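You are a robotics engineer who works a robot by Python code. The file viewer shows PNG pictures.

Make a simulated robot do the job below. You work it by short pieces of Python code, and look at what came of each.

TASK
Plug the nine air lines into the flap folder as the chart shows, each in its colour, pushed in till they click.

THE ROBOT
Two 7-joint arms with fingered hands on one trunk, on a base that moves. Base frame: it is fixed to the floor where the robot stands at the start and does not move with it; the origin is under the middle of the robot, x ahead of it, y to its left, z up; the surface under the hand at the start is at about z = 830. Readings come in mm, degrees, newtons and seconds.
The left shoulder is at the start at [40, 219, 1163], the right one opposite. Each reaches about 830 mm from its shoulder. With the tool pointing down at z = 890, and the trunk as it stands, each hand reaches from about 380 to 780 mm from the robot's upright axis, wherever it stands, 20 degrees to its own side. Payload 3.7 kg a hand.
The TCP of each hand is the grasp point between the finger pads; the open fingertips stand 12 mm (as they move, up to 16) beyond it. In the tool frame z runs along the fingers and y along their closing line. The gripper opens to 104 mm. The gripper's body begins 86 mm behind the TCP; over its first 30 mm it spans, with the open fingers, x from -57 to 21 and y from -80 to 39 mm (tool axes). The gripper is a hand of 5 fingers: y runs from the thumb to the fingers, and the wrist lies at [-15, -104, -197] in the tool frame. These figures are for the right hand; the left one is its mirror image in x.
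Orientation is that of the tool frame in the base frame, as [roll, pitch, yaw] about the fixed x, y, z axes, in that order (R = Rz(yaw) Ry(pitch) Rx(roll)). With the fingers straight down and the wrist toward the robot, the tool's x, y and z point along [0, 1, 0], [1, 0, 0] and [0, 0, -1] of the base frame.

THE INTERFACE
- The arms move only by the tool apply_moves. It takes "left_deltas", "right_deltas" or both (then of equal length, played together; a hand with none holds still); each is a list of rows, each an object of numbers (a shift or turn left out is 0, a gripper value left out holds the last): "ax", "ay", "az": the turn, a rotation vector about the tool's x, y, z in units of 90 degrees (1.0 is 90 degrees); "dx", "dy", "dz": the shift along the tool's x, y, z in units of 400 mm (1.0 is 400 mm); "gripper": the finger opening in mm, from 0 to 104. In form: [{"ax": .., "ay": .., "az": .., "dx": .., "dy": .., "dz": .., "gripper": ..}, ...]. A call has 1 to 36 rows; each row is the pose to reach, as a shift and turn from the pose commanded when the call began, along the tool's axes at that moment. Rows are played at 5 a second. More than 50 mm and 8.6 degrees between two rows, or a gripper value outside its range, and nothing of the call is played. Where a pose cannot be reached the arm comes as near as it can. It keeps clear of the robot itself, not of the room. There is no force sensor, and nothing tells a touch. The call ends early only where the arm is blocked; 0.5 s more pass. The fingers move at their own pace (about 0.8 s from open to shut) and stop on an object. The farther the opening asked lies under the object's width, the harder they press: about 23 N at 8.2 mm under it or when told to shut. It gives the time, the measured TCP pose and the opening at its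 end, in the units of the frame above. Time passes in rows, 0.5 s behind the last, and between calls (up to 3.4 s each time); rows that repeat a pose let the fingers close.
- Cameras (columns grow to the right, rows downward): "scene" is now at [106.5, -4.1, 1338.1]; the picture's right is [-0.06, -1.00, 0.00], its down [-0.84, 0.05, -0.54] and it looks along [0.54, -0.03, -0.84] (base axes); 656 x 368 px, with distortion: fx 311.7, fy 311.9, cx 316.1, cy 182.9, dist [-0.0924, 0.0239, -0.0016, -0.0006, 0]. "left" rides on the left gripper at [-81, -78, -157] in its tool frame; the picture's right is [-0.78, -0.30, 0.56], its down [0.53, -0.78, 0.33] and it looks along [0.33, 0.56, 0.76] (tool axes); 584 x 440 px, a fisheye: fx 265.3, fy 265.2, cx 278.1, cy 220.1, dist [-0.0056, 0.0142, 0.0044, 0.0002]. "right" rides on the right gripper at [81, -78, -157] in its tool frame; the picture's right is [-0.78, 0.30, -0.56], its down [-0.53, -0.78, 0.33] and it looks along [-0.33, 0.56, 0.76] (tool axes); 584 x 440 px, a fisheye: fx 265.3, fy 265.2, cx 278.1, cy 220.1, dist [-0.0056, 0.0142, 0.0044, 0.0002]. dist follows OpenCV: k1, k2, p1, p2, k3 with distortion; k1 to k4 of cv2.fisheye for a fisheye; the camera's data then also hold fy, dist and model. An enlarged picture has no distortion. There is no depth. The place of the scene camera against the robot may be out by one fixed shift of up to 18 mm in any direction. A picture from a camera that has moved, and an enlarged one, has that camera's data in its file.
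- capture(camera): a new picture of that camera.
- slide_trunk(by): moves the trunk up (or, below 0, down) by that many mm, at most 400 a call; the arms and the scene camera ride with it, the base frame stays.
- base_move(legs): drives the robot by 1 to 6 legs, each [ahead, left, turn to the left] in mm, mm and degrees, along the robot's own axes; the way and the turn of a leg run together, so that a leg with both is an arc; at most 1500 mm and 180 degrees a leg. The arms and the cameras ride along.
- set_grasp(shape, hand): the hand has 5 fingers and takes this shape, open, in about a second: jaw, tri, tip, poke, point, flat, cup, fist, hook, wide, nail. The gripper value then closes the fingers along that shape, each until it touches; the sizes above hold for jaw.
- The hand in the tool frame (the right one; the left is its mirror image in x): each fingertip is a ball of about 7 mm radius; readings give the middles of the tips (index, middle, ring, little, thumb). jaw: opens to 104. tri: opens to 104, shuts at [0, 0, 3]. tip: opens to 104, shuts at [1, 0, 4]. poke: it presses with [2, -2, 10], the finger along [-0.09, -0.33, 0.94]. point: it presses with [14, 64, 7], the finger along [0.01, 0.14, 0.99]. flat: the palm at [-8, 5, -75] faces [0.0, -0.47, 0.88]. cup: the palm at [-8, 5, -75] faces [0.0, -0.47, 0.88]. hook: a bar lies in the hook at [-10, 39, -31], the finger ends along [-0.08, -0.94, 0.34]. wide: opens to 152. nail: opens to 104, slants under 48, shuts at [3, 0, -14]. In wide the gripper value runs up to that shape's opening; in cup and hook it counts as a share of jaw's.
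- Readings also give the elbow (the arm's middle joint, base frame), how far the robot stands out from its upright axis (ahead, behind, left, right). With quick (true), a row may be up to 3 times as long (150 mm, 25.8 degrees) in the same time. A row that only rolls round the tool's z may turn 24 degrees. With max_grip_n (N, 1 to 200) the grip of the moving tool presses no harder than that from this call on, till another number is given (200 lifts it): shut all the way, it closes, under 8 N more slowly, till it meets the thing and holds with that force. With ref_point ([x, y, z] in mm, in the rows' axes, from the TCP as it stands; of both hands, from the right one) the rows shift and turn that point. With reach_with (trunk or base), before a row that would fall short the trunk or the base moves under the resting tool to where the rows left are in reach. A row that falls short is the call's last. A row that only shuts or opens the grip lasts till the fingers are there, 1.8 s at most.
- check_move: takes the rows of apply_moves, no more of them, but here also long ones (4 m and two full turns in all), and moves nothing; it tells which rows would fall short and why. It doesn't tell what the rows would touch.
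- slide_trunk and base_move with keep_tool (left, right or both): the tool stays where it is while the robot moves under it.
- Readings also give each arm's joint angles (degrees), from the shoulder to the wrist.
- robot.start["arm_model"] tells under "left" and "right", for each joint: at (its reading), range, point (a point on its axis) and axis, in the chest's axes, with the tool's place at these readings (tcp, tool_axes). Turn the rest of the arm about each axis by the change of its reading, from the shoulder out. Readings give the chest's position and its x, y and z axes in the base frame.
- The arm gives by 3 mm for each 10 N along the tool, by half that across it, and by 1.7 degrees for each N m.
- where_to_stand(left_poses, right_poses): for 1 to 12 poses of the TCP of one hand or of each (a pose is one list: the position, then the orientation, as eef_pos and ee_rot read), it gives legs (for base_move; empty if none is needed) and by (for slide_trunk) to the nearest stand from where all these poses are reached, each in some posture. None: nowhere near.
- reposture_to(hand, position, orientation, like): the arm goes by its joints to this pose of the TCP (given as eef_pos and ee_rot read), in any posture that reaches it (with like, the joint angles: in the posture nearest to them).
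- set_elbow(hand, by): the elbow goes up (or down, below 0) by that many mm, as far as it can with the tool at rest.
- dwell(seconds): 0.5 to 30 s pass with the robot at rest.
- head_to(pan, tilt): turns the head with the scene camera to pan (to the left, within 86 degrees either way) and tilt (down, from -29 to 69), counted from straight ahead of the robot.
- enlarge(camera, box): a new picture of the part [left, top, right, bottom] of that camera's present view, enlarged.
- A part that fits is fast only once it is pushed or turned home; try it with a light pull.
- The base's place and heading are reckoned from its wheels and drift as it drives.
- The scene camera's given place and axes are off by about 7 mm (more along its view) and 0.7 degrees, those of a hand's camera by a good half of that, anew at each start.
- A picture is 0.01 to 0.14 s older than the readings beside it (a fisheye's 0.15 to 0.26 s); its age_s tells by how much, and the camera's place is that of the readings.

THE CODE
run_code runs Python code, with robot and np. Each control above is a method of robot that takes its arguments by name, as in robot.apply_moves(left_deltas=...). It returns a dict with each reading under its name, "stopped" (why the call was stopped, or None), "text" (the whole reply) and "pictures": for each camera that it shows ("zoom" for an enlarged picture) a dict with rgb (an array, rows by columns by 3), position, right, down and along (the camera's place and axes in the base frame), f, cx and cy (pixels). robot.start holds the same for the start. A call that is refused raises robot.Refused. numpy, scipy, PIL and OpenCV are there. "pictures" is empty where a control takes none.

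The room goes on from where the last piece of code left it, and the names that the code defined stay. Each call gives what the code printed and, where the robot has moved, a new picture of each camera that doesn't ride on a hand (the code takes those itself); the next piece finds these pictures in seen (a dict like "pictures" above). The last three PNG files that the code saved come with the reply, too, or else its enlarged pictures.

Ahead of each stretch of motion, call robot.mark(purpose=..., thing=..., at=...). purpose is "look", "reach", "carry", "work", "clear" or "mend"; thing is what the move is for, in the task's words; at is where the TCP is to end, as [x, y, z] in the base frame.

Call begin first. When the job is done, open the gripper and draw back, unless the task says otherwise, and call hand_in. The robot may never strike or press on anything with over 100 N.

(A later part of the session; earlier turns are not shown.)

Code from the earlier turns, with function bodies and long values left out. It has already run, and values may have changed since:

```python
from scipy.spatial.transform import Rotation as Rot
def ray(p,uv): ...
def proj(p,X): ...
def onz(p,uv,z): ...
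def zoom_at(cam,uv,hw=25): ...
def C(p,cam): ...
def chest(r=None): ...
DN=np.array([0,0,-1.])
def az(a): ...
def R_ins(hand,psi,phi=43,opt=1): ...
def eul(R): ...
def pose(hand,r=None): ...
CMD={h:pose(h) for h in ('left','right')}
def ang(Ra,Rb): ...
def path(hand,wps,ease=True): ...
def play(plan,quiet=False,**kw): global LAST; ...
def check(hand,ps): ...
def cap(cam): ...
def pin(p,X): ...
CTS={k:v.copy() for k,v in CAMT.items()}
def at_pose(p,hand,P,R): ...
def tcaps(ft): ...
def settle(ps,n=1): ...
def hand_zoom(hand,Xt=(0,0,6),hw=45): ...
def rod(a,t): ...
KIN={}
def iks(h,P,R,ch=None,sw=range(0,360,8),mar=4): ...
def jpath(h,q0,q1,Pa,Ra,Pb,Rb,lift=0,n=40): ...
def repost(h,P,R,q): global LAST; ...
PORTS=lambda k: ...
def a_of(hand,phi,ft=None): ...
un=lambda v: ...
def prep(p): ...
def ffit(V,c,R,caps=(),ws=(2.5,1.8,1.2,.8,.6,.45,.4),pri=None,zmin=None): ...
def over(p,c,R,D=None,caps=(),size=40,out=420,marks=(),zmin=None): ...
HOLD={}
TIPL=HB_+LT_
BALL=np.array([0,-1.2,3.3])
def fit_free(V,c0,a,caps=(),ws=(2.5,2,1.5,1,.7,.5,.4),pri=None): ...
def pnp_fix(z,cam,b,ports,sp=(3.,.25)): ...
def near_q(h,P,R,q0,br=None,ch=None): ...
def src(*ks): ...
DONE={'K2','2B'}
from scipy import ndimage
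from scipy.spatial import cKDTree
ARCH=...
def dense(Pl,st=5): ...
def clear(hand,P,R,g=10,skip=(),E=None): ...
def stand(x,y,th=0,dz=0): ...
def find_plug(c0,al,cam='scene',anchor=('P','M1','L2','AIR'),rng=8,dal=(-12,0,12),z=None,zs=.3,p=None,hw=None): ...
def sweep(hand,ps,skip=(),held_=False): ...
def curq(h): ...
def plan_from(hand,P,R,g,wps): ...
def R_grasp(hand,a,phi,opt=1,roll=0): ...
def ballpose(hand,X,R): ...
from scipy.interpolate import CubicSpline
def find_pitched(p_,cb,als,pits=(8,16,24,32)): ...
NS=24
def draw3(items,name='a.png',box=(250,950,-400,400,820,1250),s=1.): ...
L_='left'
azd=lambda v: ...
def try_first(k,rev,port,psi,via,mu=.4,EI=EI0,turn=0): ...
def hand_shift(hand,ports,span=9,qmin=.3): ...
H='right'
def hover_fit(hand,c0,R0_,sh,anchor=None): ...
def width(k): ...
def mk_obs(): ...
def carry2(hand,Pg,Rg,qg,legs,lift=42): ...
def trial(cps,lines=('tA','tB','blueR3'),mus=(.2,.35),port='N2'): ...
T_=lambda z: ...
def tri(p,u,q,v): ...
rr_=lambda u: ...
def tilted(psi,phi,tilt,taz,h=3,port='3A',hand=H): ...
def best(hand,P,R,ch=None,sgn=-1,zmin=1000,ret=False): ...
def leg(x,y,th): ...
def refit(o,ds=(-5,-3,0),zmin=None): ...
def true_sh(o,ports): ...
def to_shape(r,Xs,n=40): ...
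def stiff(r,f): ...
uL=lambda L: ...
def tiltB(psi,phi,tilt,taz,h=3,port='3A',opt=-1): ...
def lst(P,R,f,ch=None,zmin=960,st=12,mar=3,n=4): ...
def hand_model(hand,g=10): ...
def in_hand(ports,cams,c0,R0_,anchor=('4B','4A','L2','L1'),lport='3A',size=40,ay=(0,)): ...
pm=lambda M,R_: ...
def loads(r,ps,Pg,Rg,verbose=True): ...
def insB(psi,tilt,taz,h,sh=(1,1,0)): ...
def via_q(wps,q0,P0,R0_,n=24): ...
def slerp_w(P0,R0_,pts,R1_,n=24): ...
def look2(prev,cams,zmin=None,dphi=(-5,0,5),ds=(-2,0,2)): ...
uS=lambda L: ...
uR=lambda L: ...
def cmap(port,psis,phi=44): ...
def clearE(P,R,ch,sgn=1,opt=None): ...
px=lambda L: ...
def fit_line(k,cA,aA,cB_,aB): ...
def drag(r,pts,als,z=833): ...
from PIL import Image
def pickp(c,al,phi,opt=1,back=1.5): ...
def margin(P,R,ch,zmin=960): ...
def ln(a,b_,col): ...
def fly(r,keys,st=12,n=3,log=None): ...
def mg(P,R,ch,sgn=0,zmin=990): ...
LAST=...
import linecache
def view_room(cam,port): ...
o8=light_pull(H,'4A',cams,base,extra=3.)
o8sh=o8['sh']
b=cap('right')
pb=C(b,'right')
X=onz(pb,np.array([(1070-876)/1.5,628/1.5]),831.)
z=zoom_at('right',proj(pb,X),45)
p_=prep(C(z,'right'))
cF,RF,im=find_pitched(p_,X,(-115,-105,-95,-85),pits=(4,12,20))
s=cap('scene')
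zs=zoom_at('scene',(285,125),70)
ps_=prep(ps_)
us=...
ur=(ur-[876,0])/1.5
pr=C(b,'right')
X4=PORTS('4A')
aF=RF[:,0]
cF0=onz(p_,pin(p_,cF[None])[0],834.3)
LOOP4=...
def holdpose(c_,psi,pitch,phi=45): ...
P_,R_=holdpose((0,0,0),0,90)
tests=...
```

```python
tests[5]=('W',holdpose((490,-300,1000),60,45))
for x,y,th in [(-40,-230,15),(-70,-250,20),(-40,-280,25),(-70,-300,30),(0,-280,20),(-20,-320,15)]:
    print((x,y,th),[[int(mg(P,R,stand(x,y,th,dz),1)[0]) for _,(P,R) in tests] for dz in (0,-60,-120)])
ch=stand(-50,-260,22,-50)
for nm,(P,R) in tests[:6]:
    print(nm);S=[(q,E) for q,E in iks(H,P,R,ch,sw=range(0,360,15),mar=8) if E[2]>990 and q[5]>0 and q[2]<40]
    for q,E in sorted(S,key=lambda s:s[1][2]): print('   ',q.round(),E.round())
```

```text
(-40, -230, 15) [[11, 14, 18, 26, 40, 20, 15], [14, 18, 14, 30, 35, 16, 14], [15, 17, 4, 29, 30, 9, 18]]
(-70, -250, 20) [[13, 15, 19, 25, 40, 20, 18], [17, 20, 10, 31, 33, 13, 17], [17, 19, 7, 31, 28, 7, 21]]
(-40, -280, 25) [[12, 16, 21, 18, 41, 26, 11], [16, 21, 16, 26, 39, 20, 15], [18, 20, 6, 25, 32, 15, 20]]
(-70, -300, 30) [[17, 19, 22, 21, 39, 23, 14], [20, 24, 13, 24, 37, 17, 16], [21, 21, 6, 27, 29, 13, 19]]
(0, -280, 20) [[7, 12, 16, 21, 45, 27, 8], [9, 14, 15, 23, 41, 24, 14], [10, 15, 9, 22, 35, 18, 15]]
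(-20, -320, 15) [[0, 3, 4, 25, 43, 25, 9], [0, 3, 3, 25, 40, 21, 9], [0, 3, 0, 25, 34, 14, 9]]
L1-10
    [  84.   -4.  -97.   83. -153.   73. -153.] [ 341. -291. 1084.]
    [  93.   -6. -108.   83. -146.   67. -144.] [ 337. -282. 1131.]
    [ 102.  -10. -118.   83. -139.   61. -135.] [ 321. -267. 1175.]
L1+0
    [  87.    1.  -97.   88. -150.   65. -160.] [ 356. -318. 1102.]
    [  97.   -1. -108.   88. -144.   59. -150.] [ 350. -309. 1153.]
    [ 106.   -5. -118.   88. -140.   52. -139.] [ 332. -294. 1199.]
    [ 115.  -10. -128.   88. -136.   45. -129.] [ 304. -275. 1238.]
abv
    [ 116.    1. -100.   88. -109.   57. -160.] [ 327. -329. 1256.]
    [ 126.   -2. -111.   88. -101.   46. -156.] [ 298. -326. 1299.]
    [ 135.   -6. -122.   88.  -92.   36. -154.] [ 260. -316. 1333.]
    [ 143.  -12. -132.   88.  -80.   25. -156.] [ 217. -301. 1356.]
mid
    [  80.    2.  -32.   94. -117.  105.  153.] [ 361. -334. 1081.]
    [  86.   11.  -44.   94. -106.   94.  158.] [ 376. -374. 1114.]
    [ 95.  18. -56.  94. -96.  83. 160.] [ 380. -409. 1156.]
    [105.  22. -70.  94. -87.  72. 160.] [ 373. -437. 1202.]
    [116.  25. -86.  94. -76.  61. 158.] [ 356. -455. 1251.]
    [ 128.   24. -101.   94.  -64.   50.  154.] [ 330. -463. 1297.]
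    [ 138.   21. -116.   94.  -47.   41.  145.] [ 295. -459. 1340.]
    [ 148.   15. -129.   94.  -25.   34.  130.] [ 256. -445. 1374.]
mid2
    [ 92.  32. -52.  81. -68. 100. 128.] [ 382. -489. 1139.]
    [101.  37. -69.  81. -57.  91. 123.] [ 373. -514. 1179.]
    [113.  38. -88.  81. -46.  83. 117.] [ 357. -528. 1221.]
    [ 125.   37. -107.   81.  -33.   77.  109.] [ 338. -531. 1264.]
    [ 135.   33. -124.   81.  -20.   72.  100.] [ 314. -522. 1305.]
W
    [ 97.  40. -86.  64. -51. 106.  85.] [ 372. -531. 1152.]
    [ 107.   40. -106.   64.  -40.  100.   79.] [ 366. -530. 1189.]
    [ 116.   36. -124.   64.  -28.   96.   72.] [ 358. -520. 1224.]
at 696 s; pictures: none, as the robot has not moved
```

```python
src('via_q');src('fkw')
ks=sorted([int(k[4:]) for k,v in linecache.cache.items() if k.startswith('code') and len(v)>2 and any(('reposture_to(' in l) for l in v[2])]);print(ks)
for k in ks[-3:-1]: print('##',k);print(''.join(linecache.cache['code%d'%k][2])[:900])
PHI=45;Rg=R_grasp(H,aF,PHI);Pg=ballpose(H,cF0-aF*1.5,Rg);print(clear(H,Pg,Rg,22))
P,R=CMD[H];f=un(R[:,2]*[1,1,0]);PA=P+[0,0,-2]-f*48+[6,-25,48]
qa=near_q(H,PA,R,curq(H));print(qa.round(),clear(H,PA,R,24))
PBh=Pg+[0,-15,75]
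for q,E in sorted([s for s in iks(H,PBh,Rg,sw=range(0,360,12),mar=6) if s[1][2]>1050 and s[0][5]<0 and s[0][2]<40],key=lambda s:s[1][2]):
    print(q.round(),E.round());J=jpath(H,qa,q,PA,R,PBh,Rg,n=16);print('  ',[np.round(j[0]).astype(int).tolist() for j in J[1::2]]);sweep(H,[(j[0],j[1],24) for j in J])
```

```text
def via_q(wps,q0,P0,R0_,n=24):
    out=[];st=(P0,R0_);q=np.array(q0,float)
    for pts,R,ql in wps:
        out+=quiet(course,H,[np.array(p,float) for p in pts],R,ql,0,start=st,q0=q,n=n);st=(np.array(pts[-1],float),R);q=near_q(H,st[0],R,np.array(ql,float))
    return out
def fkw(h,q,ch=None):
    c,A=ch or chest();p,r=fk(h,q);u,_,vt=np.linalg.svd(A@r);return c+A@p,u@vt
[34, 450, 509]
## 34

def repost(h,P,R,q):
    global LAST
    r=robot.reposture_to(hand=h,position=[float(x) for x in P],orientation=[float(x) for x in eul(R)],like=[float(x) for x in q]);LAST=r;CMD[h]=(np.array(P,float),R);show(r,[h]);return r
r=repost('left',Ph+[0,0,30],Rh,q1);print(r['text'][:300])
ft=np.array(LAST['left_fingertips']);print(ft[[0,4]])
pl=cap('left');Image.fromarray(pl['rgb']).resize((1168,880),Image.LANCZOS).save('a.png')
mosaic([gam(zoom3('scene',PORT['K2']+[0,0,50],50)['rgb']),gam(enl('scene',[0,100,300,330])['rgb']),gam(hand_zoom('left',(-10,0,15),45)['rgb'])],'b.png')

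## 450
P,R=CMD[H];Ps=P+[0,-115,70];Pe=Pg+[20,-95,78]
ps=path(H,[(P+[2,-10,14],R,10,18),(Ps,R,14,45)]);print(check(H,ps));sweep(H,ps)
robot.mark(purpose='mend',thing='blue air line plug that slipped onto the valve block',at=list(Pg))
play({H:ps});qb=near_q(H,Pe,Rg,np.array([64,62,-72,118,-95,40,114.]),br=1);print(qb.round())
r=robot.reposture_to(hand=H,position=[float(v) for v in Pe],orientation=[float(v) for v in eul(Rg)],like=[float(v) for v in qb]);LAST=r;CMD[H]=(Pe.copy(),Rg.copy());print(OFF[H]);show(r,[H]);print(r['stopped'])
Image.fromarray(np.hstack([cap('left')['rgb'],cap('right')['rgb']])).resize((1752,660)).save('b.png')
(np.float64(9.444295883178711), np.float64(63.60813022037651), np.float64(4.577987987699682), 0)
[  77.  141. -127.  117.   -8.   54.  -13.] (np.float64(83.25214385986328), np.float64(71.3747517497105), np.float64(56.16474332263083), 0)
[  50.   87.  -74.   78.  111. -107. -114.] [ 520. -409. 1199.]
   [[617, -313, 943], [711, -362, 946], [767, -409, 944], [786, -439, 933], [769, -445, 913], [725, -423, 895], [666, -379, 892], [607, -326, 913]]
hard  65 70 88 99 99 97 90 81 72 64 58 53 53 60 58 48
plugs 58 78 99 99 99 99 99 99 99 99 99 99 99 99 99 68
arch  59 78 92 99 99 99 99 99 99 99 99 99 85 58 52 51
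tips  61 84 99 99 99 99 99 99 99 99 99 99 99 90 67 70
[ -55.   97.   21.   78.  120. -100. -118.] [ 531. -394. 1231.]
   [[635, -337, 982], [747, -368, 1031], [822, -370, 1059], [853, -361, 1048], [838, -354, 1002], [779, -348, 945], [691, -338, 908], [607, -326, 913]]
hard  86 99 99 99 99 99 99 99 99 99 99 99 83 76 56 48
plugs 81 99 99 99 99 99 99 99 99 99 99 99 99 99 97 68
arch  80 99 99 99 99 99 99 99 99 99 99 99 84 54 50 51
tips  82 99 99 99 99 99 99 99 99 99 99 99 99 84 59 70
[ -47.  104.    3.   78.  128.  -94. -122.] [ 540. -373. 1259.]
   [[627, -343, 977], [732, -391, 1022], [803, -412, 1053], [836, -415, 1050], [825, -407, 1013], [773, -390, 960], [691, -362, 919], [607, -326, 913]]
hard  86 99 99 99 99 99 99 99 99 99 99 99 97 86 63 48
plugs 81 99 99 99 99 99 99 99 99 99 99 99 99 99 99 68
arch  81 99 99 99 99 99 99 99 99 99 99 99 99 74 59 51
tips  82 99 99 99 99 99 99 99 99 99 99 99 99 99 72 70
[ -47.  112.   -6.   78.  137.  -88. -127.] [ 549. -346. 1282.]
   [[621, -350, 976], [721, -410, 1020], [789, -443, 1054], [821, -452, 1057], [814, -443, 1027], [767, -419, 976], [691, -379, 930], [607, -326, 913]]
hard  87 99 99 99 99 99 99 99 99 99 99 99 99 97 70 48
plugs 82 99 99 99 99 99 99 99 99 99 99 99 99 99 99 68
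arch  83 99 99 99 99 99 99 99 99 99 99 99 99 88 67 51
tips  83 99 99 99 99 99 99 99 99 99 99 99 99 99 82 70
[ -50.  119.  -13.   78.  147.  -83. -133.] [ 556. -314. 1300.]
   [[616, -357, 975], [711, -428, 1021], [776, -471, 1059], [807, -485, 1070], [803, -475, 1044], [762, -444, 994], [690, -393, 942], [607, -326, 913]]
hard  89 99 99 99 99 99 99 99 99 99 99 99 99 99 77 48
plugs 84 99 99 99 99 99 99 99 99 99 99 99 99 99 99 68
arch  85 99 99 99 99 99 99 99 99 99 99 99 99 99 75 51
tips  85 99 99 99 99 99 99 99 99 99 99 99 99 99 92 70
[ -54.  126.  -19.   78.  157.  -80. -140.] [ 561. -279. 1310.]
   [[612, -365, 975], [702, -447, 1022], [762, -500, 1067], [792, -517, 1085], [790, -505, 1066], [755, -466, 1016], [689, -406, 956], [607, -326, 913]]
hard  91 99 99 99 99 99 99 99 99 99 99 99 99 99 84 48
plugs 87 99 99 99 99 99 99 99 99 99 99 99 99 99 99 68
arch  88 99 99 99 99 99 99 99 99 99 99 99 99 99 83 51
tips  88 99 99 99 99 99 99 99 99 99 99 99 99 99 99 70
at 696 s; pictures: none, as the robot has not moved
```

```python
P,R=CMD[H];f=un(R[:,2]*[1,1,0]);P1=P+[0,0,-1.5]
PA=P1-f*45+[10,-45,60];qa=near_q(H,PA,R,curq(H));print(qa.round())
rel=[(P1,R,24),(P1,R,24)]+plan_from(H,P1,R,24,[(P1-f*22+[0,0,12],R,24,25),(PA,R,22)]);print(check(H,rel));sweep(H,rel,skip=('4A',))
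for dP,Rb in (([0,-15,75],Rg),([25,-45,100],Rg),([15,-45,100],R_grasp(H,aF,25)),([15,-40,90],R_grasp(H,aF,10))):
    PBh=Pg+dP;print(dP)
    for q,E in sorted([s for s in iks(H,PBh,Rb,sw=range(0,360,12),mar=6) if s[1][2]>1150 and s[0][5]<0 and s[0][2]<-50],key=lambda s:s[1][2]):
        J=jpath(H,qa,q,PA,R,PBh,Rb,n=16);X_=np.array([j[0] for j in J]);d=cKDTree(np.linspace(PA,PBh,50)).query(X_)[0].max();cl=np.array([clear(H,j[0],j[1],22)[:3] for j in J]).min(0)
        print('  ',q.round(),E.round(),'dev %.0f'%d,'zmin %.0f'%X_[:,2].min(),cl.round())
```

```text
[  73.  141. -124.  115.   -5.   58.  -14.]
every row is in reach
right 
hard  12 12 33 65 99
plugs 61 61 76 99 99
arch  36 36 33 51 67
tips  60 60 75 84 91
[0, -15, 75]
   [  50.   87.  -74.   78.  111. -107. -114.] [ 520. -409. 1199.] dev 219 zmin 889 [48. 69. 51.]
[25, -45, 100]
[15, -45, 100]
   [  84.   99. -103.   79.  115. -104. -132.] [ 479. -459. 1218.] dev 186 zmin 887 [48. 76. 76.]
   [  40.  100.  -68.   79.  124.  -97. -136.] [ 488. -447. 1252.] dev 211 zmin 922 [89. 84. 83.]
[15, -40, 90]
   [ 112.  108. -120.   79.  113. -105. -140.] [ 446. -482. 1179.] dev 180 zmin 860 [23. 74. 74.]
   [  88.  105. -107.   79.  121.  -98. -144.] [ 455. -479. 1215.] dev 188 zmin 878 [41. 77. 77.]
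   [  59.  104.  -88.   79.  130.  -91. -149.] [ 465. -469. 1249.] dev 202 zmin 899 [66. 81. 81.]
   [  30.  106.  -70.   79.  139.  -86. -154.] [ 478. -451. 1280.] dev 217 zmin 913 [84. 86. 86.]
   [   8.  109.  -58.   79.  149.  -81. -161.] [ 491. -428. 1306.] dev 230 zmin 921 [95. 91. 90.]
   [ -52.  132.  -53.   79. -157.  -78.  160.] [ 555. -263. 1334.] dev 311 zmin 912 [ 86. 123. 106.]
at 696 s; pictures: scene
```

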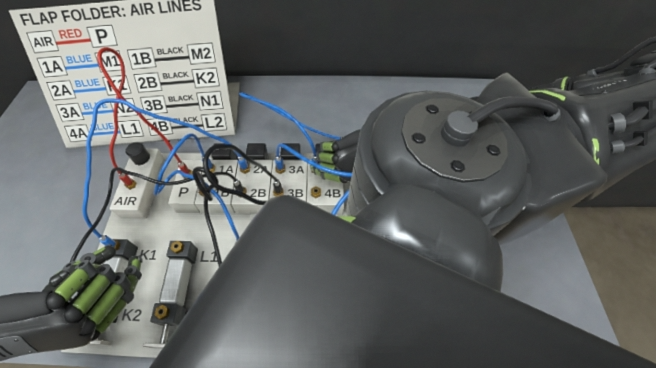

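```python
robot.mark(purpose='clear',thing='blue air line plug in port 4A',at=[float(v) for v in PA])
r=play({H:rel})
PBh=Pg+[15,-45,100];Rb=R_grasp(H,aF,25);qb=near_q(H,PBh,Rb,np.array([70,99,-92,79,119,-101,-134.]),br=-1);print(qb.round())
J=jpath(H,curq(H),qb,PA,CMD[H][1],PBh,Rb,n=16);cl=np.array([clear(H,j[0],j[1],22)[:3] for j in J]).min(0);print(cl)
if cl.min()>30:
    robot.mark(purpose='reach',thing='blue air line 4A-L1, free plug',at=[float(v) for v in Pg])
    r=repost(H,PBh,Rb,qb);print(r['stopped'])
Image.fromarray(np.hstack([cap('left')['rgb'],cap('right')['rgb']])).resize((1752,660)).save('b.png')
```

```text
right t 697.5 pos [ 500.7 -290.1  959.8] err [-1.55  1.28  1.6 ] rot err 0.15 gap 22.9 q [  69.  140. -124.  115.   -0.   58.  -19.] elbow [280.6, -534.5, 1292.2] chest z 1219.0
[  69.   99.  -91.   79.  118. -102. -133.]
[59.21 77.28 78.11]
right t 701.6 pos [ 622.1 -355.8  936.8] err [ 0.59  0.   -0.81] rot err 0.24 gap 22.6 q [  65.  100.  -88.   80.  119. -101. -133.] elbow [480.9, -453.7, 1234.5] chest z 1221.1
None
at 702 s; pictures: scene, b.png
```

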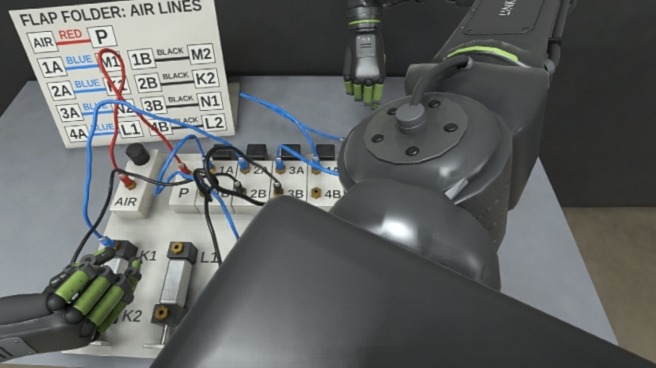

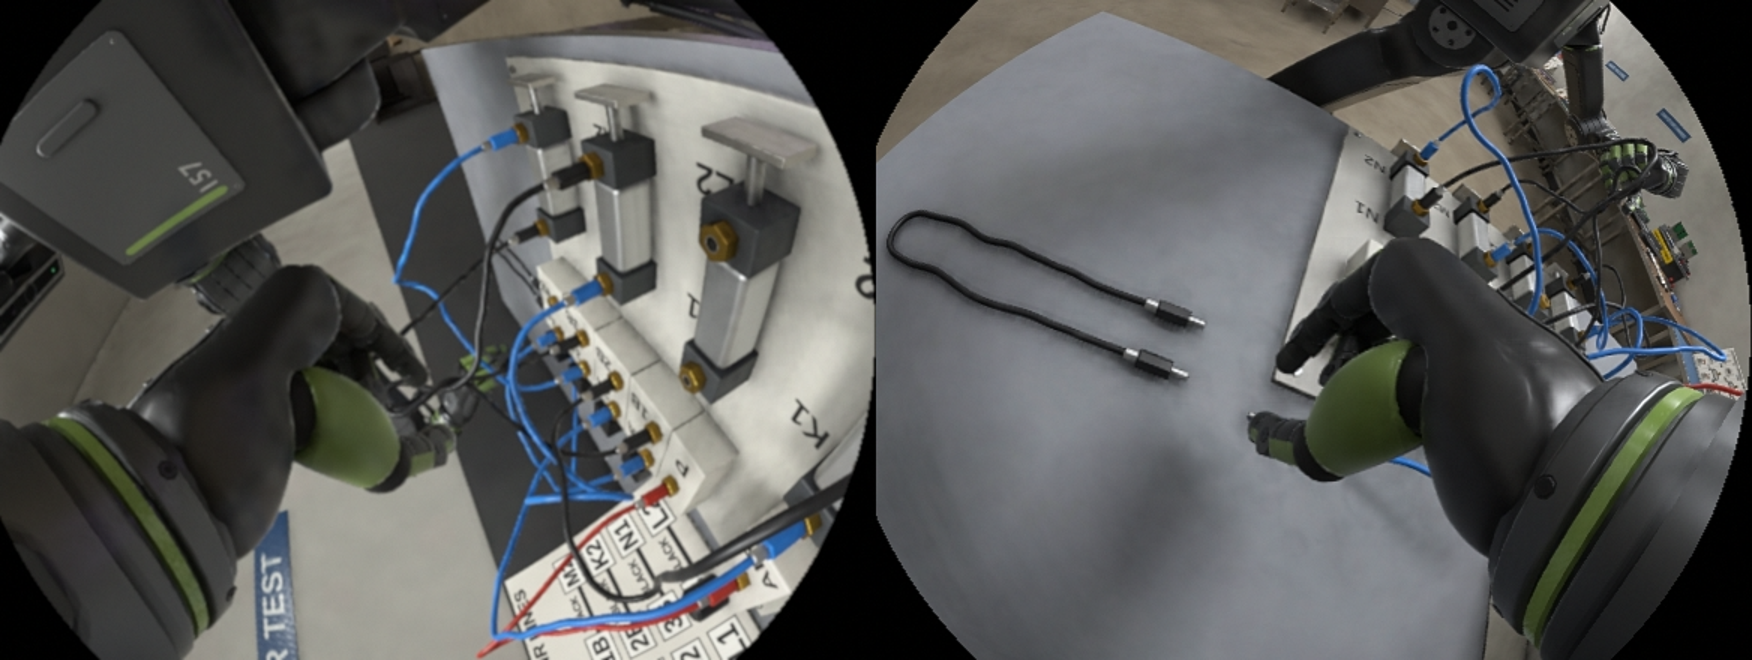

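```python
sh=hand_shift(H,['N1','N2','M1','M2'],span=5)
P,R=CMD[H];BK=[]
for c0,al in (((585,-409),81),((542,-401),82)):
    X=np.r_[c0,830.1];p=prep(C(at_pose(hand_zoom(H,R.T@(X-P),40),H,P+sh,R),H));BK.append(find_plug(X,al,p=p,rng=4,dal=(0,)))
S=hand_model(H,22);X=Pg+S[:,:3]@Rg.T;d=np.linalg.norm(dense(ARCH['4A'])[:,None]-X[None],axis=2)-S[:,3]-3;i,j=np.unravel_index(d.argmin(),d.shape);print(dense(ARCH['4A'])[i],S[j],np.round(d.min(1)[::6]))
Ph=Pg+[0,0,21];ps=settle(path(H,[(Ph+[2,-6,22],Rg,21,30),(Ph,Rg,21,14)]));t=check(H,ps+[(Pg,Rg,21)]);print(t);sweep(H,ps)
if 'every row' in t:
    r=play({H:ps});sh=hand_shift(H,['4A','4B','3A','2A','N1','N2','3B','M2'],span=5);c,Rr=hover_fit(H,cF0,RF,sh)
Image.fromarray(cap('right')['rgb']).resize((1168,880),Image.LANCZOS).save('b.png')
```

```text
[('N1', 0.45, [1.8, 1.0, -1.4]), ('N2', 0.42, [1.7, 1.0, -2.1]), ('M1', 0.46, [2.1, 0.8, -1.5]), ('M2', 0.52, [2.0, 0.9, -2.0])] -> [ 1.7  0.9 -1.6]
plug [ 584.  -408.7  830.2] az 80.1 pitch -0.3 [(189, 219)]
plug [ 540.8 -401.6  830.1] az 81.5 pitch 0.0 [(175, 208)]
[ 634.02 -248.08  855.66] [-39.1  -2.  -59.    9. ] [ 72.  71.  71.  72.  80.  91. 102. 109.  99.  85.  66.  45.  31.  22.   5.  16.]
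every row is in reach
right 
hard  77 48 22 13 9 9
plugs 95 76 64 62 60 60
arch  84 64 46 35 24 24
tips  80 60 41 32 23 23
right t 703.2 pos [ 607.5 -309.8  858.2] err [ 0.99  1.   -0.41] rot err 0.13 gap 21.9 q [  58.   81.  -91.   73.  113.  -99. -117.] elbow [533.0, -381.9, 1182.4] chest z 1219.8
[('4B', 0.73, [1.0, 0.3, -1.2]), ('3A', 0.44, [1.4, 0.5, -0.7]), ('2A', 0.46, [1.6, 0.5, -0.5]), ('N1', 0.39, [0.6, 0.3, -1.1]), ('N2', 0.4, [0.6, 0.4, -1.3]), ('3B', 0.52, [1.1, 0.5, -0.9]), ('M2', 0.51, [0.8, 0.6, -1.1])] -> [ 1.5  0.1 -0.7]
plug [ 610.1 -317.9  833.1] [  12.3   13.1 -106.4] [(33, 167)] tips [ -0.8  17.4   3.4   0.3 -18.7   3.4]
at 703 s; pictures: scene, a.png, b.png
```

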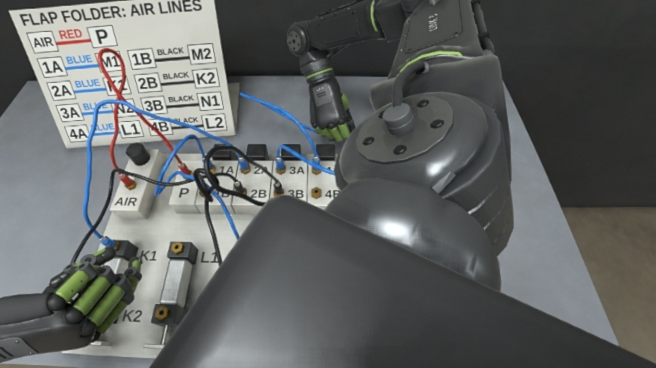

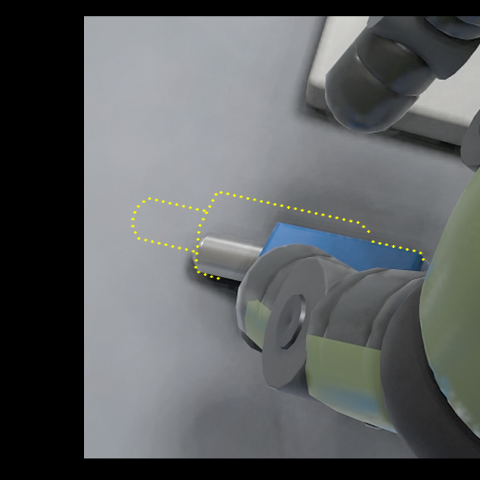

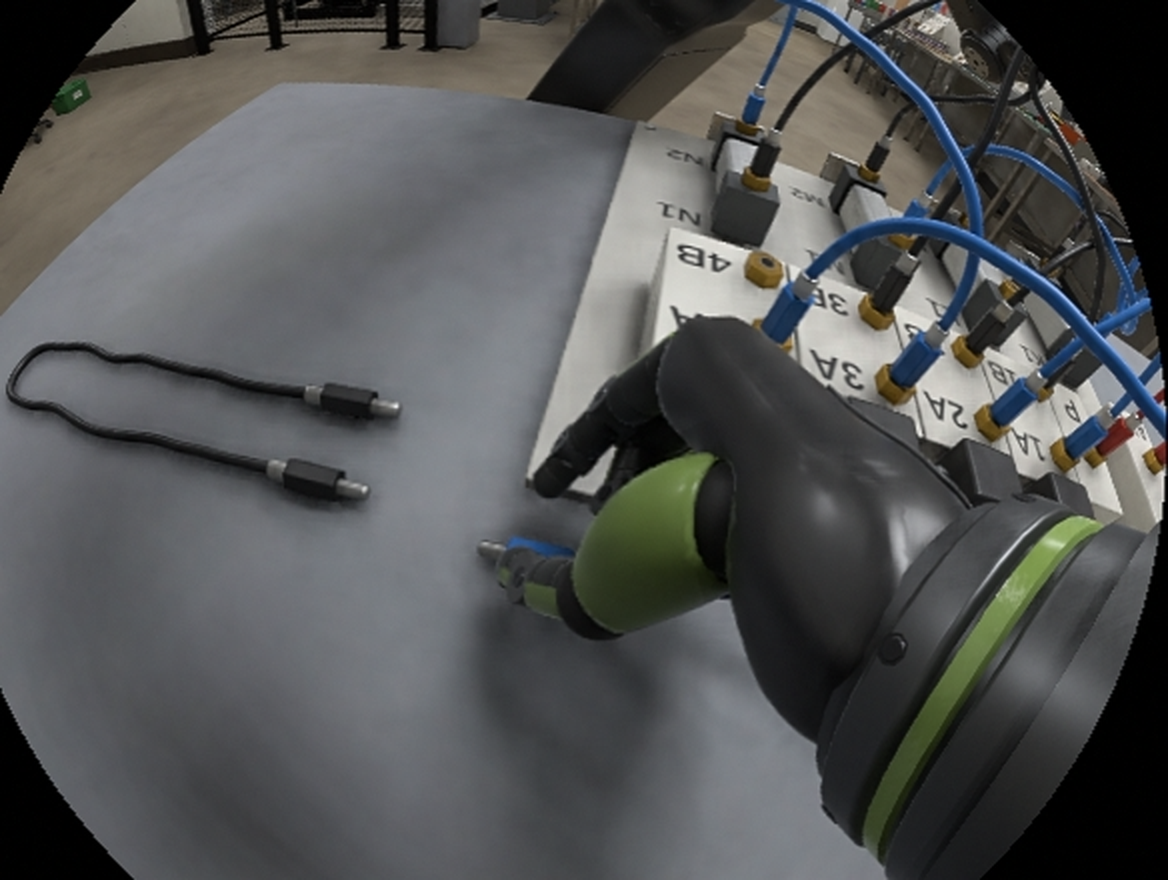

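```python
P,R=CMD[H];Pt=P+sh;ft=np.array(LAST[H+'_fingertips']);caps=[(Pt+R@a,Pt+R@b_,r_) for a,b_,r_ in tcaps(ft)]
V1=prep(C(at_pose(hand_zoom(H,R.T@(np.array([616,-310,833.])-Pt),40),H,Pt,R),H))
pri=lambda c_,R_:np.array([(c_[2]-max(826.9-TIPL*R_[2,0],830.1+12.9*abs(R_[2,0])))/.8])
res=sorted([ffit([V1],np.array([616,-310,834.])+aF*i+un(RF[:,1]*[1,1,0])*j,RF,caps,ws=(2.5,1.8,1.2,.7),pri=pri) for i in(-6,-2,2,6) for j in(-4,0,4)],key=lambda x:-x[2])
c,Rr,s_,cost=max([fit_free([V1],c,Rr[:,0],caps,ws=(1.2,.8,.5,.4),pri=pri) for c,Rr,_,_ in res[:3]],key=lambda x:x[2]);print(c.round(1),eul(Rr).round(1),cost)
# side view with its camera free to shift by a few mm: direction from it, place from the hover view
c2,R2,s2,cost2=ffit([V1],c,RF,caps,ws=(1.2,.8,.5,.4),pri=lambda c_,R_:np.r_[pri(c_,R_),(R_[:,0]-aF)/.01]);print(c2.round(1),eul(R2).round(1),cost2)
d=ray(p_,pin(p_,cF[None])[0]);v=c2-p_['position'];print('side ray misses by',(v-d*(v@d)).round(1),'range',(v@d).round(1),np.linalg.norm(cF-p_['position']).round(1))
Image.fromarray(np.hstack([over(V1,c,Rr,caps=caps,out=600,size=35),over(V1,c2,R2,caps=caps,out=600,size=35)])).save('a.png')
```

```text
[ 617.3 -308.5  837.5] [  31.3   23.2 -109.9] [(67, 126)]
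[ 615.6 -307.8  834.1] [  18.9   16.7 -107.3] [(75, 132)]
side ray misses by [0.8 2.4 3.8] range 198.6 196.6
at 703 s; pictures: a.png
```

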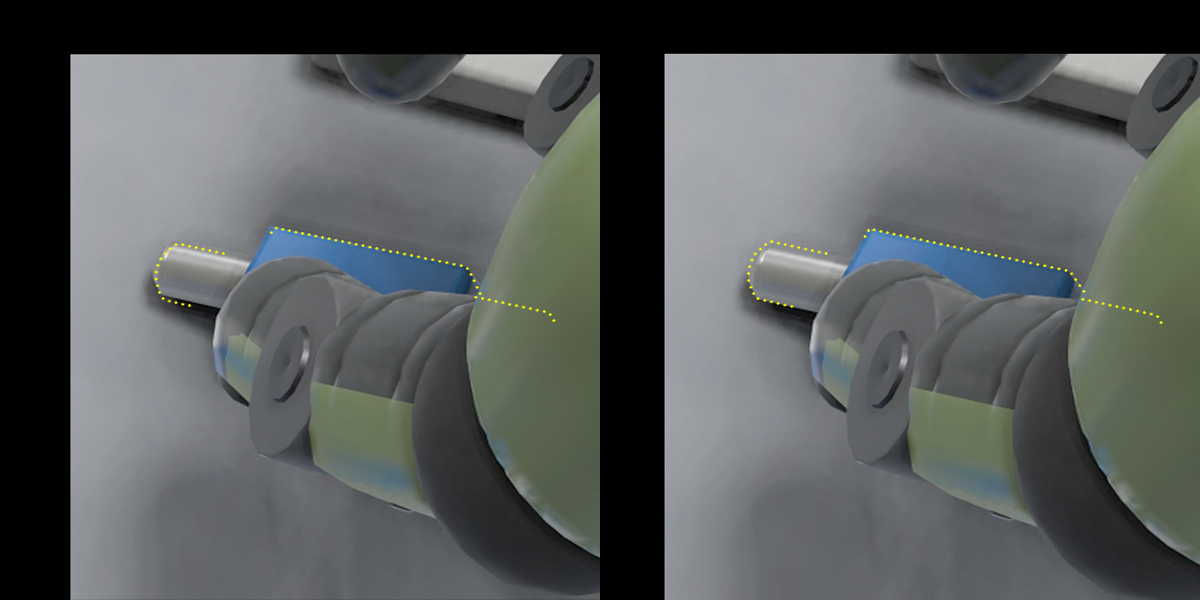

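```python
cF,RF=c2,R2;aF=RF[:,0];sh_pick=sh.copy();PHI=45
Rg=R_grasp(H,aF,PHI);Pg=ballpose(H,cF-aF*1.5,Rg)-sh_pick;qg=near_q(H,Pg,Rg,curq(H));print(Pg,qg.round(),clear(H,Pg+sh_pick,Rg,21))
LOOP4[-1]=cF-aF*23;LOOP4[-2]=[642,-235,860];ARCH['4A']=ndimage.gaussian_filter1d(dense(LOOP4,3),2,axis=0,mode='nearest')
tests=[('L1',tiltB(-12,42,0,0,h=-14,port='L1',opt=1)),('L1+',tiltB(-12,35,0,0,h=10,port='L1',opt=1)),('abv',holdpose((370,60,1050),-5,80)),('mid',holdpose((380,-50,1135),20,70)),('mid2',holdpose((430,-190,1120),40,55)),('W',holdpose((500,-300,1000),60,40)),('L2',tiltB(35,42,0,0,h=0,port='L2',opt=1))]
print([t[0] for t in tests])
for x,y,th in [(-60,-250,25),(-40,-240,22),(-80,-260,28),(-100,-230,20),(-30,-250,30)]:
    print((x,y,th),[[int(mg(P,R,stand(x,y,th,dz),-1)[0]) for _,(P,R) in tests] for dz in (50,0,-50)])
print('here',[int(mg(P,R,chest(),-1)[0]) for _,(P,R) in tests])
OB=cKDTree(np.vstack([dense(v,2) for k,v in ARCH.items() if k!='4A']));OP=cKDTree(np.vstack([PORTS(k)+np.array([[0,0,z_] for z_ in range(0,37,2)]) for k in DONE]))
RH=[]
for P,R in (tests[0][1],tests[2][1],tests[6][1]): S=hand_model(H,12);RH.append(np.c_[P+S[:,:3]@R.T,S[:,3]])
def hand_gap(P,R,k):
    S=hand_model(L_,22);X=P+S[:,:3]@R.T;return (np.linalg.norm(X[:,None]-RH[k][None,:,:3],axis=2)-S[:,3,None]-RH[k][None,:,3]).min()
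def past_hand(cam,port,k):
    m=99
    for z_ in (0,12):
        X=PORTS(port)+[0,0,z_];L=X+(cam-X)*np.linspace(.08,.95,80)[:,None];m=min(m,(np.linalg.norm(L[:,None]-RH[k][None,:,:3],axis=2)-RH[k][None,:,3]).min())
    return m
chL=stand(-60,-250,25,0);res=[]
for x in range(240,381,20):
    for y in range(180,301,20):
        for z in (990,1020,1050):
            for psi in (-40,-25,-10):
                R=R_ins(L_,psi,20);P=np.array([x,y,z],float);cam=P+R@CTS[L_];v=view_room(cam,'L1')
                if v>10:
                    cl=min(clear(L_,P,R,22)[:3]);hg=min(hand_gap(P,R,k) for k in range(3))
                    if cl>20 and hg>45:
                        S=[min((q-KIN[L_]['rg'][:,0]).min(),(KIN[L_]['rg'][:,1]-q).min()) for q,E in iks(L_,P,R,chL,sw=range(0,360,20)) if E[2]>960 and q[5]>0]
                        if S: d=PORTS('L1')-cam;res.append((round(v),round(view_room(cam,'L2')),round(past_hand(cam,'L1',0)),(x,y,z,psi),cam.round(),round(np.linalg.norm(d)),round(azd(-d)),int(cl),int(hg),int(max(S))))
res.sort(key=lambda r:-r[-1]-r[0]*.5)
for r_ in res[:16]: print(r_)
```

```text
[ 613.84 -304.72  838.14] [  54.   77.  -89.   68.  112.  -99. -119.] (np.float64(13.826068878173828), np.float64(69.24809622097867), np.float64(1.8652995672210668), 0)
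['L1', 'L1+', 'abv', 'mid', 'mid2', 'W', 'L2']
(-60, -250, 25) [[22, 21, 28, 37, 36, 19, 34], [23, 21, 28, 41, 32, 15, 34], [23, 22, 28, 47, 28, 11, 34]]
(-40, -240, 22) [[20, 18, 25, 35, 38, 21, 31], [20, 19, 25, 39, 33, 17, 32], [20, 19, 25, 45, 29, 12, 31]]
(-80, -260, 28) [[24, 23, 31, 40, 35, 17, 37], [25, 24, 31, 44, 31, 14, 37], [26, 25, 31, 49, 27, 10, 38]]
(-100, -230, 20) [[20, 20, 28, 47, 31, 7, 33], [22, 21, 27, 51, 28, 2, 34], [22, 21, 27, 49, 25, 0, 34]]
(-30, -250, 30) [[26, 25, 32, 28, 39, 23, 37], [27, 25, 32, 32, 34, 21, 36], [27, 25, 32, 38, 30, 17, 33]]
here [7, 5, 0, 0, 4, 26, 0]
(46, 86, 7, (280, 220, 990, -10), array([121., 327., 968.]), 403, 139, 85, 70, 56)
(51, 90, 9, (260, 220, 990, -10), array([101., 327., 968.]), 418, 140, 103, 77, 53)
(55, 93, 10, (240, 220, 990, -10), array([ 81., 327., 968.]), 434, 142, 122, 87, 50)
(49, 86, 6, (280, 220, 1050, -10), array([ 121.,  327., 1028.]), 420, 139, 121, 93, 53)
(51, 85, 5, (300, 200, 1050, -10), array([ 141.,  307., 1028.]), 393, 139, 109, 72, 52)
(47, 80, 3, (340, 180, 1050, -10), array([ 181.,  287., 1028.]), 354, 137, 85, 45, 54)
(52, 89, 8, (280, 200, 990, -10), array([121., 307., 968.]), 391, 141, 83, 51, 51)
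(46, 86, 6, (280, 220, 1020, -10), array([121., 327., 998.]), 411, 139, 101, 78, 54)
(52, 85, 4, (320, 180, 1050, -10), array([ 161.,  287., 1028.]), 367, 139, 94, 53, 51)
(61, 96, 11, (240, 200, 990, -10), array([ 81., 307., 968.]), 422, 144, 117, 71, 46)
(55, 93, 9, (240, 220, 1020, -10), array([ 81., 327., 998.]), 440, 142, 134, 93, 49)
(57, 93, 8, (240, 220, 1050, -10), array([  81.,  327., 1028.]), 449, 142, 151, 104, 48)
(51, 90, 8, (260, 220, 1020, -10), array([101., 327., 998.]), 425, 140, 117, 84, 51)
(53, 90, 7, (260, 220, 1050, -10), array([ 101.,  327., 1028.]), 434, 140, 135, 97, 50)
(55, 89, 6, (280, 200, 1050, -10), array([ 121.,  307., 1028.]), 408, 141, 120, 76, 49)
(47, 85, 5, (300, 200, 1020, -10), array([141., 307., 998.]), 384, 139, 86, 56, 53)
at 703 s; pictures: none, as the robot has not moved
```

```python
A4=ARCH.pop('4A');obsA=mk_obs()
r4=try_first('blueR2',1,'4A',42,[np.array([570,-290,930.])],mu=.6)
Re=r4.Rs[-1].copy();v=Re[:,0];w=np.cross(v,aF);Q=rod(un(w),np.arctan2(np.linalg.norm(w),v@aF));x0=r4.X[NS].copy()
for t in np.linspace(.2,1,5): r4.step(hold=(x0+(cF-aF*22.8-x0)*t,Rot.from_rotvec(Rot.from_matrix(Q).as_rotvec()*t).as_matrix()@Re),n=8)
print(r4.X[12].round(),NS)
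def keypath(start,keys,g=0,v=40):
    """smooth course through key poses (P,R)"""
    K=[start]+list(keys);Ps=np.array([k[0] for k in K]);s=np.r_[0,np.cumsum([max(np.linalg.norm(b[0]-a[0])/v,ang(a[1],b[1])/7.) for a,b in zip(K,K[1:])])]
    cs=CubicSpline(s,Ps,bc_type='natural');from scipy.spatial.transform import RotationSpline
    rs=RotationSpline(s,Rot.from_matrix([k[1] for k in K]));n=int(np.ceil(s[-1]*1.06));return [(cs(t),rs(t).as_matrix(),g) for t in np.linspace(0,s[-1],n+1)[1:]]
def L1_plan(Wk,mids,psi=-12):
    Pl=Pg+[0,0,40];s1=[(Pg+[0,0,10],Rg,0),(Pl,Rg,0)]+keypath((Pl,Rg),[holdpose(*k) for k in Wk])
    Pe,Re_=holdpose(PORTS('L1')+[0,0,12+TIPL],psi,90);s2=keypath(s1[-1][:2],[holdpose(*k) for k in mids]+[(Pe+[-5,2,22],Re_)])+[(Pe+[-2,1,9],Re_,0),(Pe,Re_,0)];return s1,s2
HOLD[H]=(BALL+a_of(H,45)*1.5,a_of(H,45))
s1,s2=L1_plan([((575,-325,935),68,25),((505,-305,1005),58,35)],[((440,-200,1120),40,45),((385,-55,1140),15,55),((365,45,1085),-8,70),((392,70,1000),-12,85)])
print(len(s1),len(s2));sweep(H,s1+s2,held_=True);rr,L=loads(r4,s1+s2,Pg,Rg)
draw3([(rr.X,(0,100,255),2),(r4.X,(0,200,255),1),(A4,(0,0,120),1),(np.array([p[0] for p in s1+s2]),(255,0,0),1)],box=(150,750,-450,300,820,1250),s=1.2);
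```

```text
blueR2  1 4A  psi   42 yaw  -20 mu 0.6 | hinge  43 side -16 | far plug [ 606 -331  828] az -103 pitch 8 apex [ 685 -101  900]
[675. -77. 924.] 24
7 19
hard  12 24 47 79 99 99 99 99 99 99 99 99 99 99 99 99 99 99 99 99 99 99 99 65 51 42
plugs 65 64 57 65 81 99 99 99 99 99 99 99 99 99 99 99 99 99 99 99 99 99 99 89 77 69
arch  93 94 97 99 96 84 78 73 72 78 89 99 88 71 58 56 55 61 68 77 82 74 62 49 46 42
tips  99 99 99 99 99 99 99 79 67 57 61 70 73 50 30 24 40 55 69 82 81 80 70 58 56 56
   hinge 1 12 22 29 36 43 48 51 54 55 49 41 36 34 | 34
   side  4 2 -3 -10 -10 -11 -15 -23 -29 -31 -34 -39 -32 -30 | -30
   twist 0 0 1 1 3 5 8 10 11 11 11 13 13 12 | 12
   apex [ 535.  -56. 1066.]
at 703 s; pictures: a.png
```

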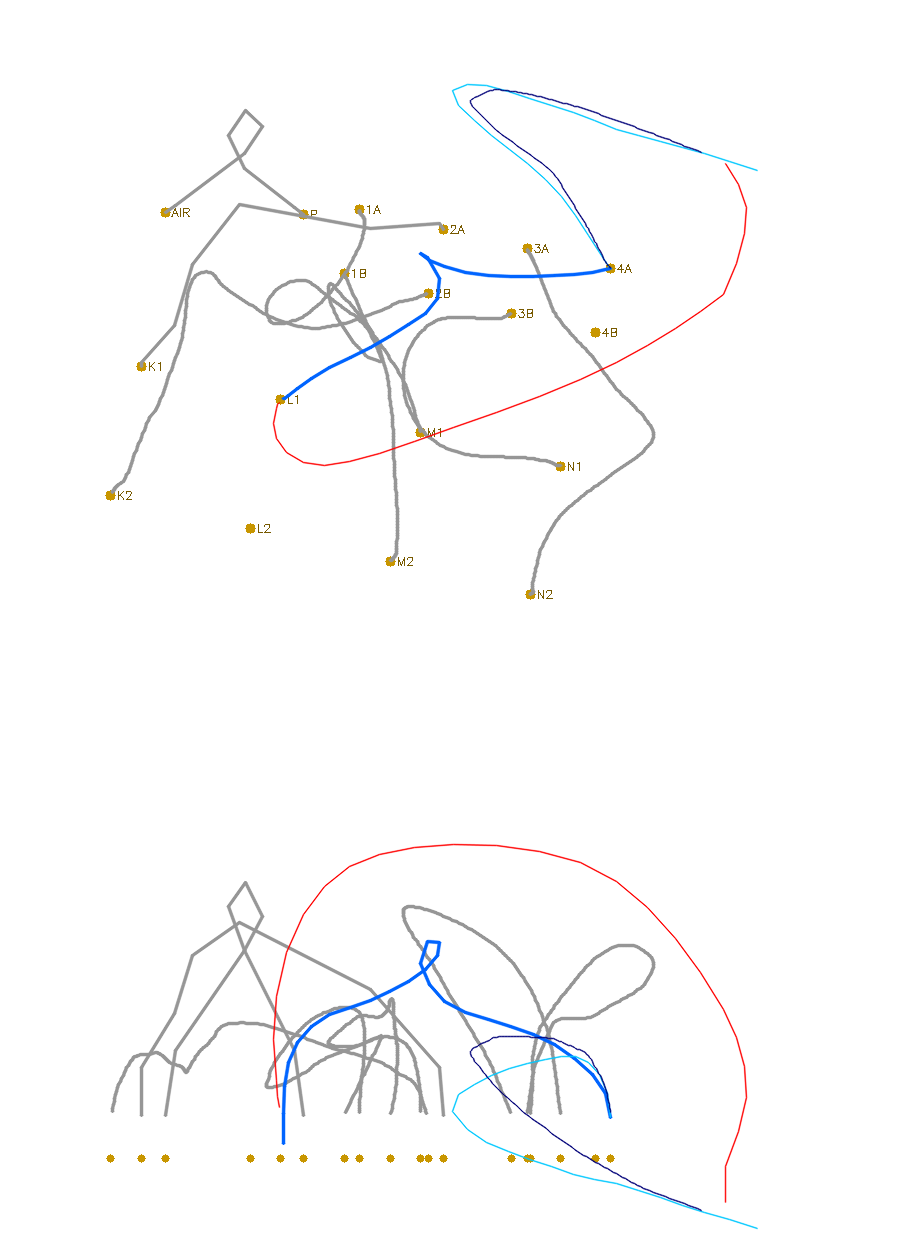

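```python
chL=stand(-60,-250,25,50)
def trial(Wk,mids,psi=-12):
    s1,s2=L1_plan(Wk,mids,psi);print(len(s1),len(s2));sweep(H,s1+s2,held_=True);rr,L=loads(r4,s1+s2,Pg,Rg)
    print('   reach here',[int(mg(P,R,chest(),-1)[0]) for P,R,g in s1[1:]],'there',[int(mg(P,R,chL,-1)[0]) for P,R,g in s1[-1:]+s2]);return s1,s2,rr
Wk=[((575,-322,930),68,25),((505,-295,995),55,35)]
A_=trial(Wk,[((470,-190,1090),38,30),((440,-60,1120),12,35),((400,40,1075),-8,55),((400,68,1000),-12,78)])
B_=trial(Wk,[((505,-190,1060),35,35),((490,-70,1085),10,42),((440,35,1065),-8,60),((408,68,1000),-12,80)])
C_=trial(Wk,[((505,-190,1060),50,35),((490,-70,1085),35,42),((440,35,1065),10,60),((408,68,1000),-8,80)])
draw3([(x[2].X,c_,2) for x,c_ in((A_,(0,100,255)),(B_,(0,160,0)),(C_,(255,0,0)))]+[(np.array([p[0] for p in x[0]+x[1]]),c_,1) for x,c_ in((A_,(0,100,255)),(B_,(0,160,0)))],box=(150,750,-450,300,820,1250),s=1.2);
```

```text
7 20
hard  12 24 46 75 98 99 99 99 99 99 99 99 99 99 99 99 99 99 99 99 99 99 99 96 65 51 42
plugs 65 64 56 61 74 91 99 99 99 99 99 99 99 99 99 99 99 99 99 99 99 99 99 99 89 77 69
arch  93 94 96 97 91 78 69 65 63 75 96 92 76 54 39 36 26 31 43 53 62 70 64 57 49 46 42
tips  99 99 99 99 99 99 95 70 57 51 61 82 73 50 22 -1 17 36 56 72 75 76 71 63 58 56 56
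   hinge 1 12 21 28 34 40 43 45 45 46 45 40 39 34 | 34
   side  4 2 -3 -9 -10 -13 -17 -22 -26 -28 -31 -35 -36 -30 | -30
   twist 0 0 1 1 2 4 7 9 10 11 11 11 12 12 | 12
   apex [ 535.  -56. 1066.]
   reach here [13, 26, 28, 28, 27, 29] there [16, 17, 18, 17, 19, 21, 27, 31, 38, 45, 43, 41, 38, 34, 31, 28, 26, 24, 23, 23, 23]
7 18
hard  12 24 46 75 98 99 99 99 99 99 99 99 99 99 99 99 99 99 99 99 99 99 65 51 42
plugs 65 64 56 61 74 91 99 99 99 99 99 99 99 99 99 99 99 99 99 99 99 99 89 77 69
arch  93 94 96 97 91 78 69 65 61 65 77 71 52 36 26 18 19 29 42 57 65 58 49 46 42
tips  99 99 99 99 99 99 95 70 56 46 46 56 48 23 -3 11 29 51 65 64 64 61 58 56 56
   hinge 1 12 21 28 34 39 42 43 43 43 41 39 34 | 34
   side  4 2 -3 -9 -6 -11 -20 -30 -33 -34 -36 -34 -30 | -30
   twist 0 0 1 1 3 5 7 8 10 11 12 12 12 | 12
   apex [ 535.  -56. 1066.]
   reach here [13, 26, 28, 28, 27, 29] there [16, 18, 18, 22, 24, 30, 35, 40, 47, 45, 42, 38, 34, 30, 27, 25, 23, 23, 23]
7 19
hard  12 24 46 75 98 99 99 99 99 99 99 99 99 99 99 99 99 99 99 99 99 99 99 65 51 42
plugs 65 64 56 61 74 91 99 99 99 99 99 99 99 99 99 99 99 99 99 99 99 99 99 89 77 69
arch  93 94 96 97 91 78 69 66 62 66 78 61 38 23 26 21 26 28 35 44 54 61 56 49 46 42
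tips  99 99 99 99 99 99 95 71 58 50 47 59 32 7 -1 23 38 54 62 66 66 64 60 58 56 56
   hinge 1 12 21 28 33 38 42 41 38 38 39 39 36 34 | 34
   side  4 2 -3 -9 -8 -12 -21 -34 -41 -42 -41 -39 -32 -30 | -30
   twist 0 0 1 1 3 7 10 12 13 13 12 12 12 12 | 12
   apex [ 535.  -56. 1066.]
   reach here [13, 26, 28, 28, 27, 29] there [16, 15, 14, 13, 14, 17, 23, 31, 38, 39, 39, 38, 37, 34, 32, 28, 26, 23, 23, 23]
at 703 s; pictures: a.png
```

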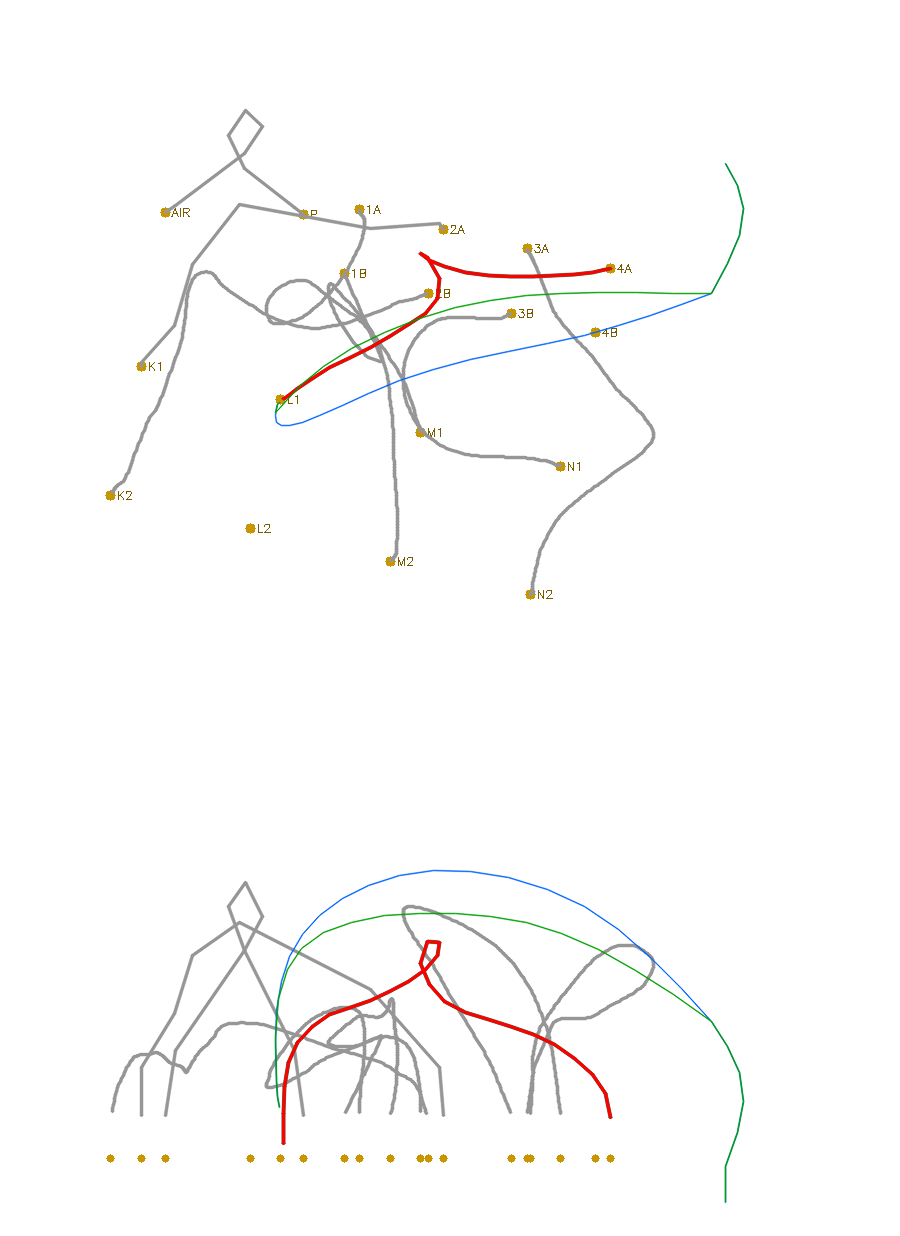

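```python
mids=[((512,-190,1072),42,31),((515,-70,1112),24,37),((455,35,1088),2,54),((410,68,1005),-10,78)]
s1,s2,rr=trial(Wk,mids)
s1=settle(s1);t=check(H,[(Pg,Rg,21)]+s1);print(t)
if 'every row' in t:
    robot.mark(purpose='reach',thing='blue air line 4A-L1, free plug',at=[float(v) for v in Pg])
    P,R=CMD[H];ps=path(H,[(Pg+[0,0,11],Rg,21,12),(Pg,Rg,21,4.5)]);ps+=[ps[-1]]
    r=play({H:ps},max_grip_n=200)
    I=in_hand(['4B','3A','2A','N1','N2','3B','M2'],(H,),cF,RF)
```

```text
7 19
hard  12 24 46 75 98 99 99 99 99 99 99 99 99 99 99 99 99 99 99 99 99 99 99 65 51 42
plugs 65 64 56 61 74 91 99 99 99 99 99 99 99 99 99 99 99 99 99 99 99 99 99 89 77 69
arch  93 94 96 97 91 78 69 68 68 75 91 83 71 65 62 55 47 47 47 51 59 62 56 49 46 42
tips  99 99 99 99 99 99 95 73 63 60 63 77 60 40 27 28 42 56 69 68 65 62 59 58 56 56
   hinge 1 12 21 28 34 40 46 47 45 43 41 39 36 34 | 34
   side  4 2 -3 -9 -6 -9 -15 -27 -35 -37 -37 -36 -32 -30 | -30
   twist 0 0 1 1 3 6 9 11 13 13 12 12 12 12 | 12
   apex [ 535.  -56. 1066.]
   reach here [13, 26, 28, 28, 27, 29] there [16, 15, 13, 10, 8, 0, 0, 17, 33, 35, 36, 36, 35, 33, 30, 27, 25, 23, 23, 23]
every row is in reach
right 
right t 705.0 pos [ 614.6 -305.   837.7] err [ 0.76 -0.28 -0.44] rot err 0.16 gap 21.9 q [  56.   77.  -91.   68.  113.  -98. -119.] elbow [538.7, -367.4, 1170.0] chest z 1219.8
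[('4B', 0.67, [0.5, 0.6, -0.3]), ('3A', 0.43, [0.7, 0.7, 0.1]), ('2A', 0.49, [0.9, 0.6, 0.3]), ('N1', 0.4, [0.2, 0.6, 0.2]), ('N2', 0.39, [0.1, 0.4, 0.2]), ('3B', 0.5, [0.6, 0.7, 0.1]), ('M2', 0.52, [0.4, 0.6, 0.3])] -> [1.  0.3 0.4]
plug [ 615.1 -308.   834.3] [  24.4   18.3 -108. ] [(169, 216)] ct [ 0.9 -1.3  5.3] at [0.69 0.01 0.73] | plug beyond the tips 0.4, tips along -2.2 tips [ -0.8  17.4   3.4   0.3 -18.7   3.4]
at 705 s; pictures: scene, a.png
```

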